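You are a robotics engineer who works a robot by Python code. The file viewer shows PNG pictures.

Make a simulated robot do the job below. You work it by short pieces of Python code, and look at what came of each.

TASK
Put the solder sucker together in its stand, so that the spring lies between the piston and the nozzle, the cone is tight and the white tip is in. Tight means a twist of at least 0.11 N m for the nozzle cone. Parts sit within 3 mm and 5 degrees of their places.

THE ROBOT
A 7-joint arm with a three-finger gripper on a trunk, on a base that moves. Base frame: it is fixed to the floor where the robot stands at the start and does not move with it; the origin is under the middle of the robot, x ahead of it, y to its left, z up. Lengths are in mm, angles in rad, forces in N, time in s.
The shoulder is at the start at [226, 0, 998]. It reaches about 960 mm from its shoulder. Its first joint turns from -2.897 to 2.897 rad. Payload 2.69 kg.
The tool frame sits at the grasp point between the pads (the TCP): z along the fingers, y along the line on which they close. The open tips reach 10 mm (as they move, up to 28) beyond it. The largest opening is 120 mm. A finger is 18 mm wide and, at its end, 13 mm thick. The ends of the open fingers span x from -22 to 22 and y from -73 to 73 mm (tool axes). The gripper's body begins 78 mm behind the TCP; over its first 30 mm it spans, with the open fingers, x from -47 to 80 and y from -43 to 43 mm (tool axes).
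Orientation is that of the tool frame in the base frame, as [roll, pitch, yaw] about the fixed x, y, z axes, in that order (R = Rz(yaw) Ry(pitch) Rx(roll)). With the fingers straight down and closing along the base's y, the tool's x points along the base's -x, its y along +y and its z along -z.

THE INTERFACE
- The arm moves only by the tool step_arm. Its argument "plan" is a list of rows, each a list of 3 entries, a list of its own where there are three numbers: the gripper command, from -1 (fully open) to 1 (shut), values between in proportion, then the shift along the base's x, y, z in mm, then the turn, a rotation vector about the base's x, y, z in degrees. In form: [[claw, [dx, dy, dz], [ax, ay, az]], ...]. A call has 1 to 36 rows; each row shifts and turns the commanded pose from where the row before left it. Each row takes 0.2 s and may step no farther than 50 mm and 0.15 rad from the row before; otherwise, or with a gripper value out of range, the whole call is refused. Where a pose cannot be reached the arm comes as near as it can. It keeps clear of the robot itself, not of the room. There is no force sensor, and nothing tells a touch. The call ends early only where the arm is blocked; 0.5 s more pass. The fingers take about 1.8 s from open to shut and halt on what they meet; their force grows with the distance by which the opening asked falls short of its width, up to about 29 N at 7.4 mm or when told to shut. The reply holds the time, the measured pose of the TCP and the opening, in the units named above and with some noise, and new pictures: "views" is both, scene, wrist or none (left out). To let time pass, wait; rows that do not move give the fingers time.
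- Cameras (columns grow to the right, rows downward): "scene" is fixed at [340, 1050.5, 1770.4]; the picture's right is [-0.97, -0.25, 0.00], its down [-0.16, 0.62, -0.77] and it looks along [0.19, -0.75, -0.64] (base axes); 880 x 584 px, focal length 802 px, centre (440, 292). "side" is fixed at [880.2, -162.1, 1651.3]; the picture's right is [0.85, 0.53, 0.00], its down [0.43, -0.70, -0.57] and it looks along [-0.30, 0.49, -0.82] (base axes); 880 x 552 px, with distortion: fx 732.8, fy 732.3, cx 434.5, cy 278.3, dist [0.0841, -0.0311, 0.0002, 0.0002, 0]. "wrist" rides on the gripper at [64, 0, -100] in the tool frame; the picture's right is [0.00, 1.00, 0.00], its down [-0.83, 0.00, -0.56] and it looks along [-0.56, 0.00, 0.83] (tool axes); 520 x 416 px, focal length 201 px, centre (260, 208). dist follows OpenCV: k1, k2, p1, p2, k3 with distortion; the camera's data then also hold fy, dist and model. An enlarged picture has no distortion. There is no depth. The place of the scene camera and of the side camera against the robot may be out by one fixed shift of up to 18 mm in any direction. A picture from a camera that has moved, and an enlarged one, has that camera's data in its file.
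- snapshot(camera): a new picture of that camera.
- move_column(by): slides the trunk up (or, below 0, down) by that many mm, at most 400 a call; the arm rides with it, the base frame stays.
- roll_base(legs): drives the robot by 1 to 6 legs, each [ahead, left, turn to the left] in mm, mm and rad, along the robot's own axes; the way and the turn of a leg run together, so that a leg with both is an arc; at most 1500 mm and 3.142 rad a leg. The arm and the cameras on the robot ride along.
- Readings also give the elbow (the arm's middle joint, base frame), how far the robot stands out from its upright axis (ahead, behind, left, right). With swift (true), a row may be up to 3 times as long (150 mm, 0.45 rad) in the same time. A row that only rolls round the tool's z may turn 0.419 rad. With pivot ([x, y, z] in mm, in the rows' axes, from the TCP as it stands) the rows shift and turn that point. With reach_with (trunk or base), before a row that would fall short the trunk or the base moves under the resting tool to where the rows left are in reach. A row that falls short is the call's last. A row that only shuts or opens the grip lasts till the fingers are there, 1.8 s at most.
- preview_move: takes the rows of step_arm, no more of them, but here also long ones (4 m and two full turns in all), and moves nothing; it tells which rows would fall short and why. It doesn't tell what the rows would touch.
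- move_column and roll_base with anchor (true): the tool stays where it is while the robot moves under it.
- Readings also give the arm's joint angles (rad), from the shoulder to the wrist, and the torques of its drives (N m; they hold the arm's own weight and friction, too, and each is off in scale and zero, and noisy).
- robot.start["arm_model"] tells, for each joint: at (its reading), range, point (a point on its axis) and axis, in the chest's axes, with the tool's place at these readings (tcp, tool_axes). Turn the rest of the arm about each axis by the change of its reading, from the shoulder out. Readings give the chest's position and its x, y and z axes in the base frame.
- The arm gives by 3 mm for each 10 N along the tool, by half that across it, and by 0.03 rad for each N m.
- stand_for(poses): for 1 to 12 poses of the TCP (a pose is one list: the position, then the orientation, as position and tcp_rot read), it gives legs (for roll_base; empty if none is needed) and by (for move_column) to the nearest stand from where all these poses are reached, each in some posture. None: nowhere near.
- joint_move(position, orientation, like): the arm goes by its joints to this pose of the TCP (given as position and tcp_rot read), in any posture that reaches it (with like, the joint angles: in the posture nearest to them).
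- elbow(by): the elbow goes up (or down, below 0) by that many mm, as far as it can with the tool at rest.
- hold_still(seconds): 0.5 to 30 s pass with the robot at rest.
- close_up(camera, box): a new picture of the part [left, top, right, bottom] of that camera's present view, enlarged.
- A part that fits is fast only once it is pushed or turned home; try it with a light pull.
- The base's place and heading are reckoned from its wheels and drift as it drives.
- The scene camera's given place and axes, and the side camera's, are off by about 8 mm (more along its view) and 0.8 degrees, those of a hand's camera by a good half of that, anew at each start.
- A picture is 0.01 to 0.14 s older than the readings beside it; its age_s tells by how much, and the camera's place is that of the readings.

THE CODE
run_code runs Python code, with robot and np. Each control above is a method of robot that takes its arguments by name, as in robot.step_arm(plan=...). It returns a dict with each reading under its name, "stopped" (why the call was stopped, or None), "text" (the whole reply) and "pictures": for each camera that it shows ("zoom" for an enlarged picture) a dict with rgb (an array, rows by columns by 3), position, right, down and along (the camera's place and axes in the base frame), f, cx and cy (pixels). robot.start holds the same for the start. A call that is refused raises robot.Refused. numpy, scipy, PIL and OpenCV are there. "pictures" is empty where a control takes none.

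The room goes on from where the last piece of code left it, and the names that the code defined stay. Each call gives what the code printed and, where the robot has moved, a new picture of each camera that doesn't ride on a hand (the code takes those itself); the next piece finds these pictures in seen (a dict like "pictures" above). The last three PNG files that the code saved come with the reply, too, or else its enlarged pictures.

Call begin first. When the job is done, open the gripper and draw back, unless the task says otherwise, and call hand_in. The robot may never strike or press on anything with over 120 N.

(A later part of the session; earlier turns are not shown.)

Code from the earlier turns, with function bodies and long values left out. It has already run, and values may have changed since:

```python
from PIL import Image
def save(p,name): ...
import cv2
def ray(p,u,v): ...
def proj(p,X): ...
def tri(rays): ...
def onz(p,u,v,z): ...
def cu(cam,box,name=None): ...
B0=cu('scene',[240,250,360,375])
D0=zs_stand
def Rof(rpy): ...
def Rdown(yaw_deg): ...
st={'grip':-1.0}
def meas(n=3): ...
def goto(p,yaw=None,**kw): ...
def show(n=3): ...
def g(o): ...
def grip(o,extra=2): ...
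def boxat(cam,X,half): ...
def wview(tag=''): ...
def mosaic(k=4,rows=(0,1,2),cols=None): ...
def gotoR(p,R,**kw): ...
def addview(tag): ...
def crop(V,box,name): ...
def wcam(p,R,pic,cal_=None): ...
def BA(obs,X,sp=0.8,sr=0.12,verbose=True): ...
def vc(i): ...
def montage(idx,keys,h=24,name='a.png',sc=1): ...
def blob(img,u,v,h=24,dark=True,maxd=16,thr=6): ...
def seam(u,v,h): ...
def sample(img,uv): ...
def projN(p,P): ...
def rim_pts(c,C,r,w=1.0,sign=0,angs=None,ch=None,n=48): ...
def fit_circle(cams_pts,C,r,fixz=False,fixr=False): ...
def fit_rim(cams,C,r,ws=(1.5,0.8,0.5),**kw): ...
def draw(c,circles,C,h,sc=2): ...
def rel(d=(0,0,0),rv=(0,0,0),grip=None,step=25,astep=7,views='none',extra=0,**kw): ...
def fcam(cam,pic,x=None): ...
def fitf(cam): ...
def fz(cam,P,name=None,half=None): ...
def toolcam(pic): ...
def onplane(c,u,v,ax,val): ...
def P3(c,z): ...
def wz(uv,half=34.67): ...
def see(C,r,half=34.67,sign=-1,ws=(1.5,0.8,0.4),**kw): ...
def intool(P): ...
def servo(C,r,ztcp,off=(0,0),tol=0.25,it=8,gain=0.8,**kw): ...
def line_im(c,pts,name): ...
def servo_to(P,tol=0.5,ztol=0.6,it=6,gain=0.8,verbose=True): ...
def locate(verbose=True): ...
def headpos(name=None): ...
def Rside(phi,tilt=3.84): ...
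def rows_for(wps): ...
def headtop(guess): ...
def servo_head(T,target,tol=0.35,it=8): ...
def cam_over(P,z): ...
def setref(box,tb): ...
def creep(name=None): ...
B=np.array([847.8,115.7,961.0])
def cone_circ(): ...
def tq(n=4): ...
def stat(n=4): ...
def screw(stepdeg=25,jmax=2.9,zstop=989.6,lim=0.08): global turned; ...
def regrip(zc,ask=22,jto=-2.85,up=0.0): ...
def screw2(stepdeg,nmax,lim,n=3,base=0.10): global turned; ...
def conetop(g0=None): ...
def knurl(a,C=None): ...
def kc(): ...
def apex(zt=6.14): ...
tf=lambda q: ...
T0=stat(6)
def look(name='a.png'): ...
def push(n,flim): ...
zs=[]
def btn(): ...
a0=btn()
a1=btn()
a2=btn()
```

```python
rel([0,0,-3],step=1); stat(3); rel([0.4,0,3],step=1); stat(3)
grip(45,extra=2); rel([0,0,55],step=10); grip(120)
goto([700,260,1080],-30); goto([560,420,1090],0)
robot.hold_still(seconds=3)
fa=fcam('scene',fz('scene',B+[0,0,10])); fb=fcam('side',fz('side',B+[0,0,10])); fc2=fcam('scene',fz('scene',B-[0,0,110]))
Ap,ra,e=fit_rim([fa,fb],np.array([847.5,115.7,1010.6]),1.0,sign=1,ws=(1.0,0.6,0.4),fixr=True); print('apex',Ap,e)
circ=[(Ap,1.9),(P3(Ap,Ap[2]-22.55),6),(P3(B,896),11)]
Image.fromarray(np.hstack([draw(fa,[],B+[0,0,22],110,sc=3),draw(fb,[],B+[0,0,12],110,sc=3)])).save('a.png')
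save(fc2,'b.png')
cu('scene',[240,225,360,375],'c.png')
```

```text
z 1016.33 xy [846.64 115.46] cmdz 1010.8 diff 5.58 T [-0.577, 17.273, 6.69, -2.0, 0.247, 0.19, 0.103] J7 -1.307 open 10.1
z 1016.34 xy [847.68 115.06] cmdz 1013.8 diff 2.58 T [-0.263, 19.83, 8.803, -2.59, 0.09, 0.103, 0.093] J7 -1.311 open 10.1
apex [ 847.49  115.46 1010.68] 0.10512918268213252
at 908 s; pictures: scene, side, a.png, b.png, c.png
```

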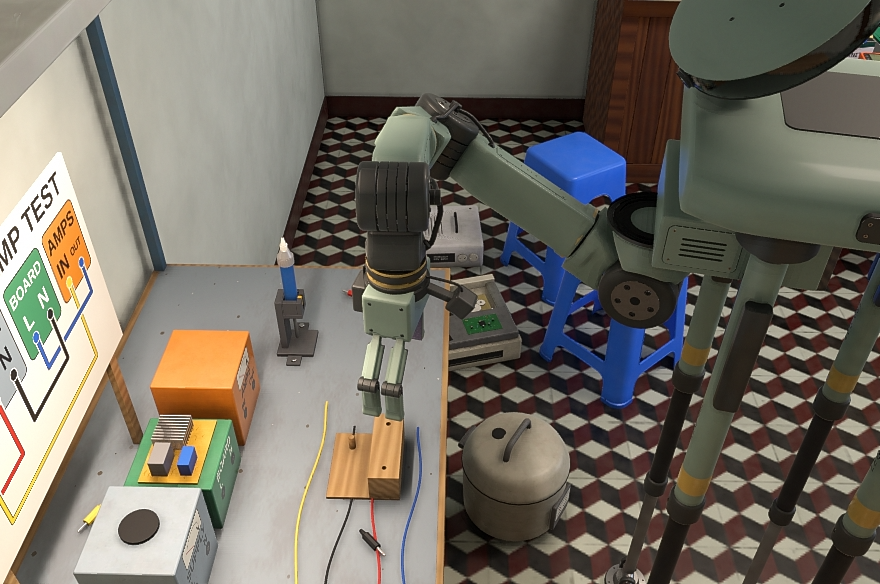

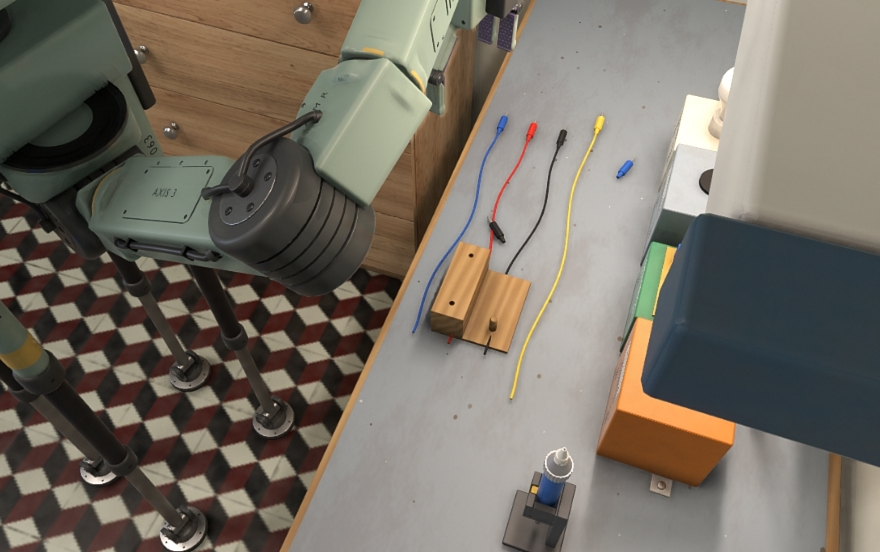

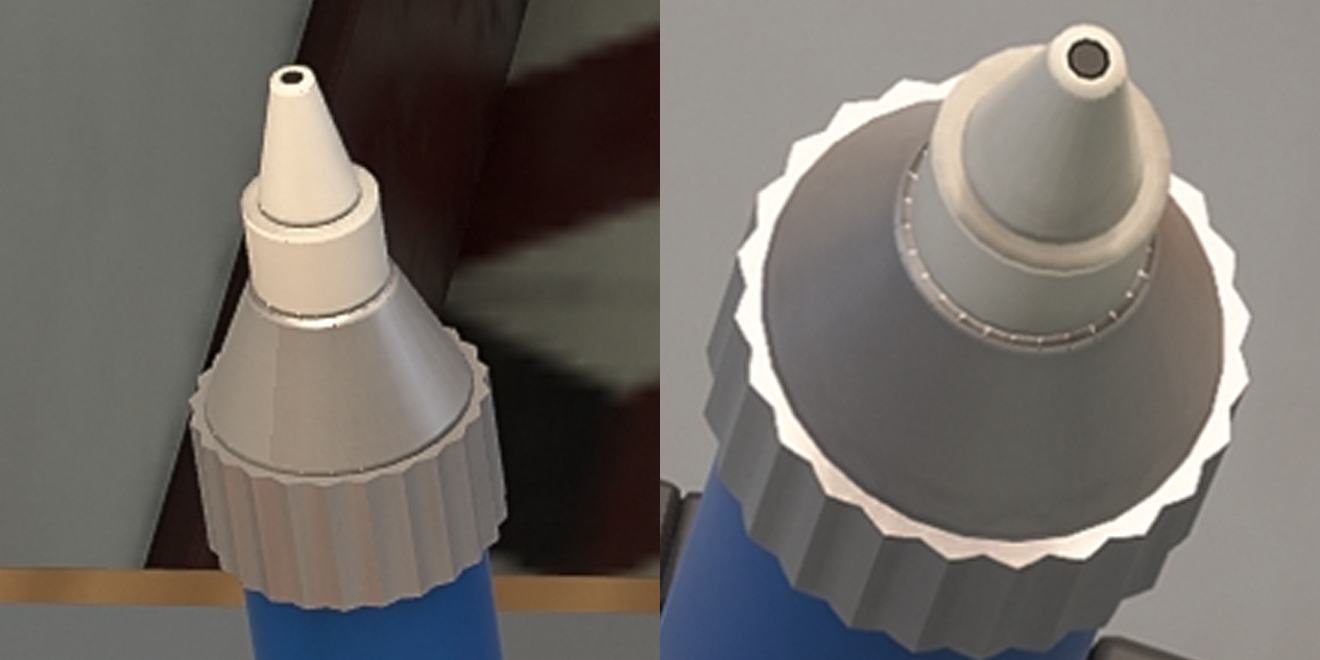

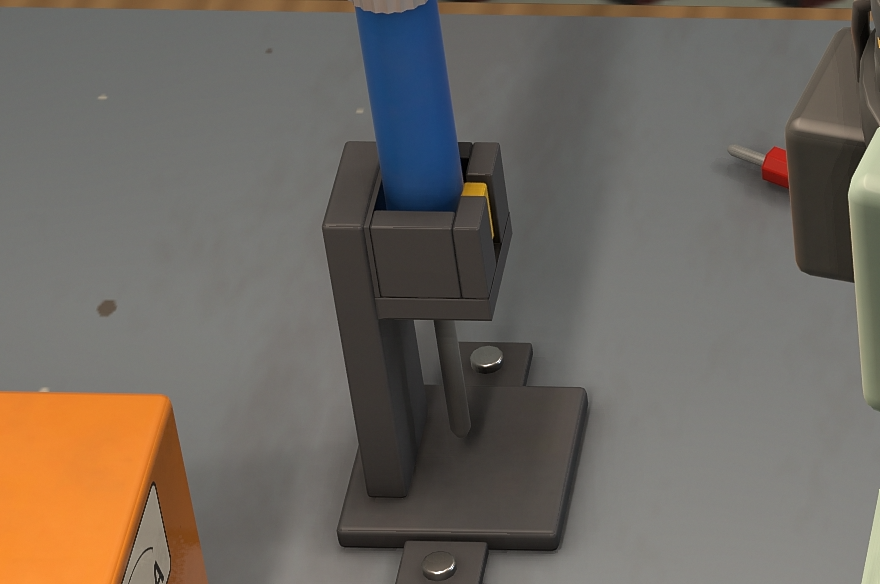

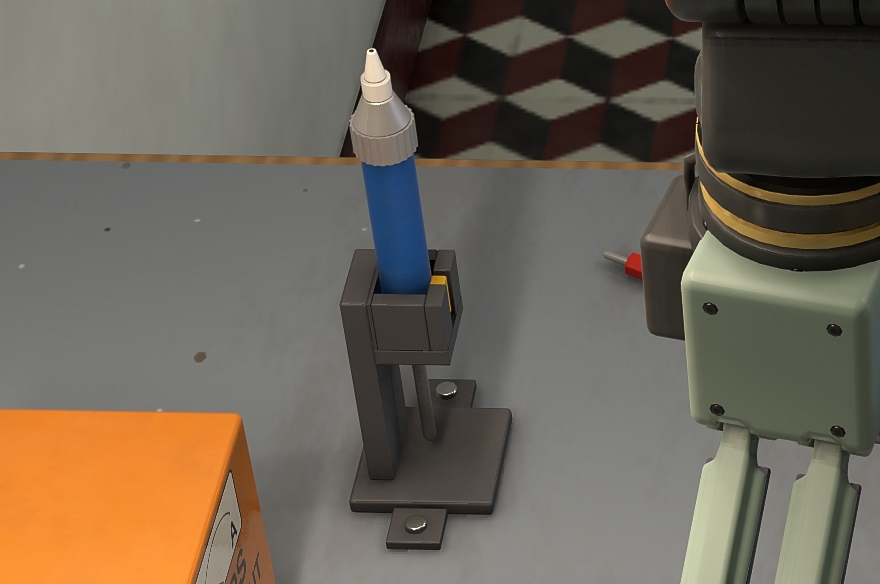

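```python
D1=cu('side',[480,440,600,552]); B1=cu('scene',[240,250,360,375])
up=lambda im,b: cv2.resize(im[b[1]:b[3],b[0]:b[2]],None,fx=4,fy=4,interpolation=cv2.INTER_CUBIC)
Image.fromarray(np.hstack([up(D0['rgb'],(360,190,480,330)),up(D1['rgb'],(360,190,480,330))])).save('a.png')
Image.fromarray(np.hstack([up(B0['rgb'],(360,170,480,310)),up(B1['rgb'],(360,170,480,310))])).save('b.png')
for im in (D0['rgb'],D1['rgb']):
    t=im[200:280,385:445].astype(int); m=(t[...,0]>170)&(t[...,0]-t[...,2]>60); ys,xs=np.nonzero(m)
    print(onz(fcam('side',D0),xs.mean()+385.5,ys.mean()+200.5,889),m.sum())
print(robot.hold_still(seconds=0.5)['text'])
```

```text
[834.23 112.47 889.  ] 765
[833.76 112.47 889.  ] 732
clock: 908.8
position: [558.3, 422.9, 1091.9]
tcp_rot: [3.141, 0.001, -3.139]
opening: 119.8
joint angles: [0.155, 2.046, -1.136, 1.754, -1.002, 1.859, -1.347]
joint torques: [-0.42, 14.34, 8.09, -4.89, 0.12, 0.09, 0.1]
elbow: [604.1, 88.4, 1207.7]
trunk travel left (down, up): [-605.0, 8.0]
robot x, y, heading: [65.5, 98.3, 0.003]
stands out: [612.0, 306.0, 403.0, 306.0]
chest position: [191.0, 99.8, 1027.6]
chest axes: [[1.0, 0.0046, 0.0], [-0.0046, 1.0, 0.0], [0.0, 0.0, 1.0]]
at 909 s; pictures: scene, side, a.png, b.png
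```

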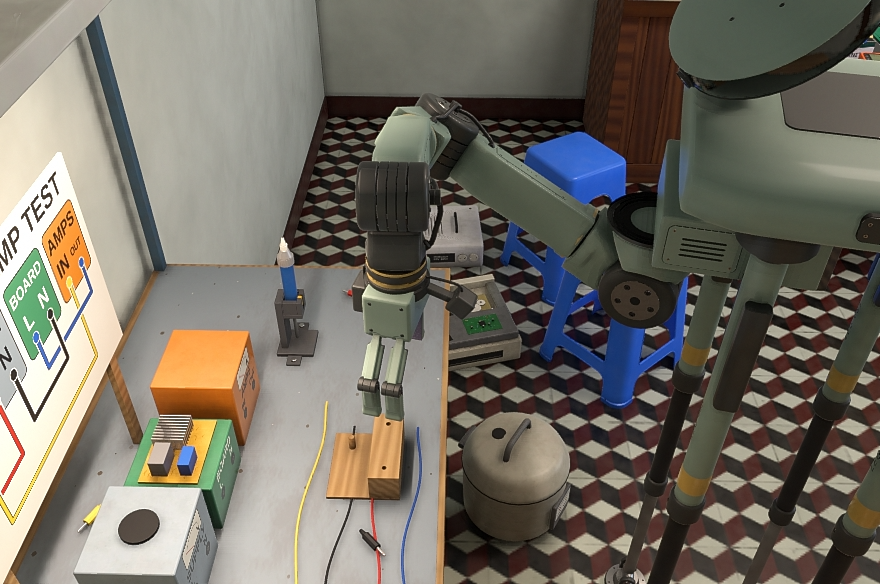

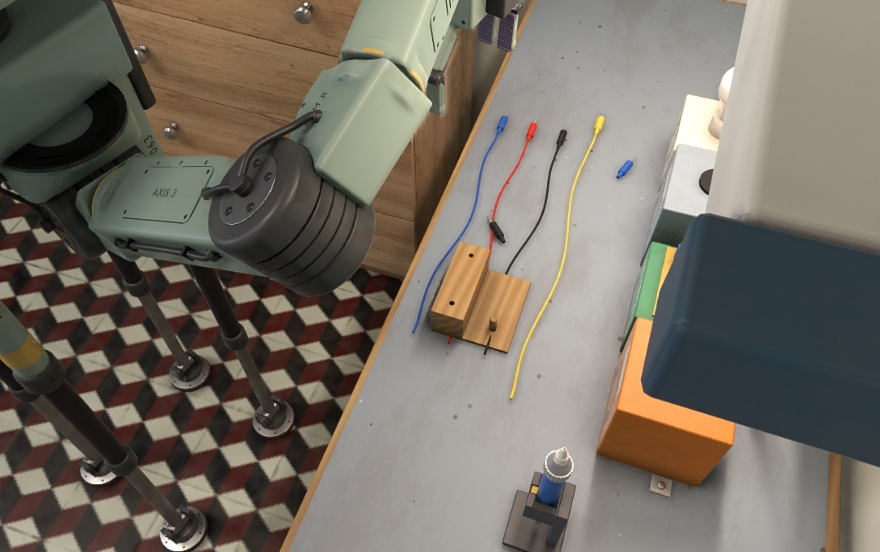

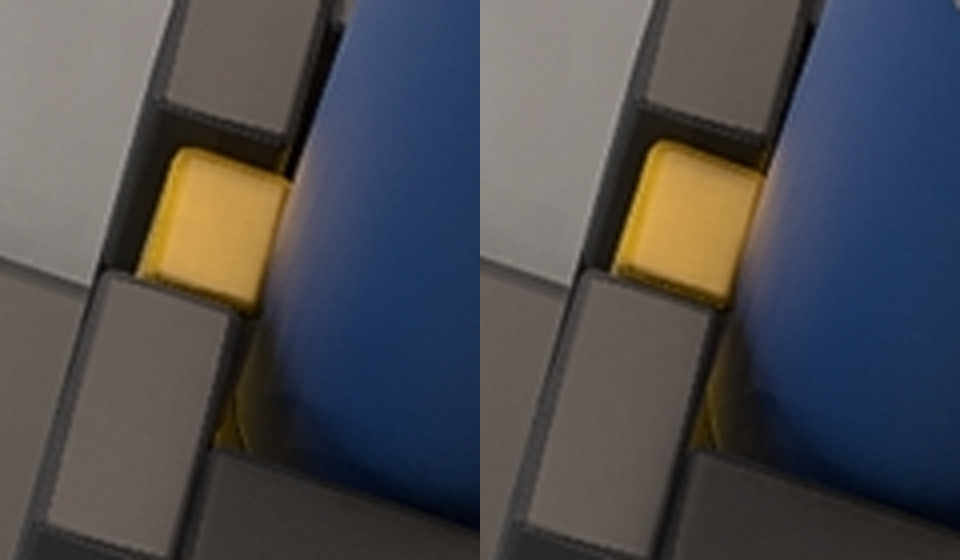

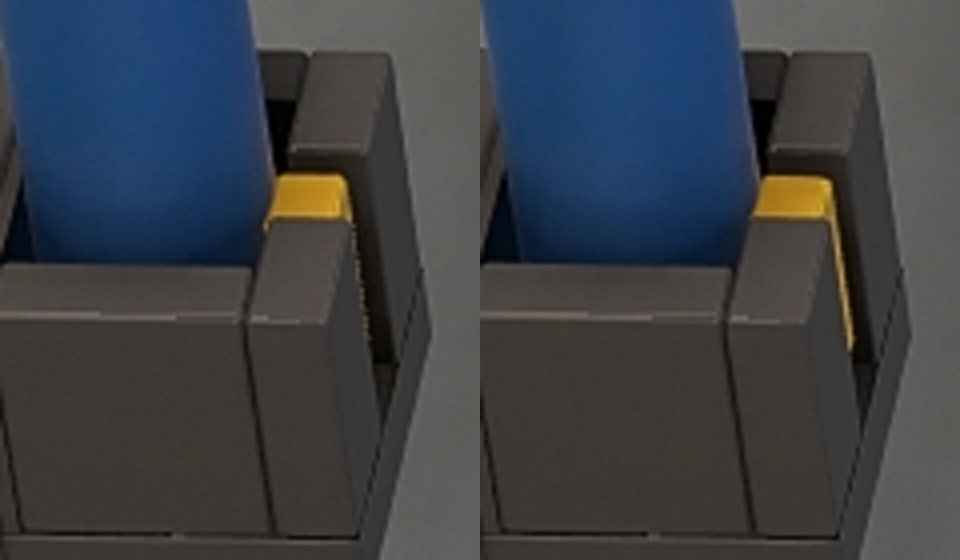

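Request:
hand_in()

```text
Handed in.
```

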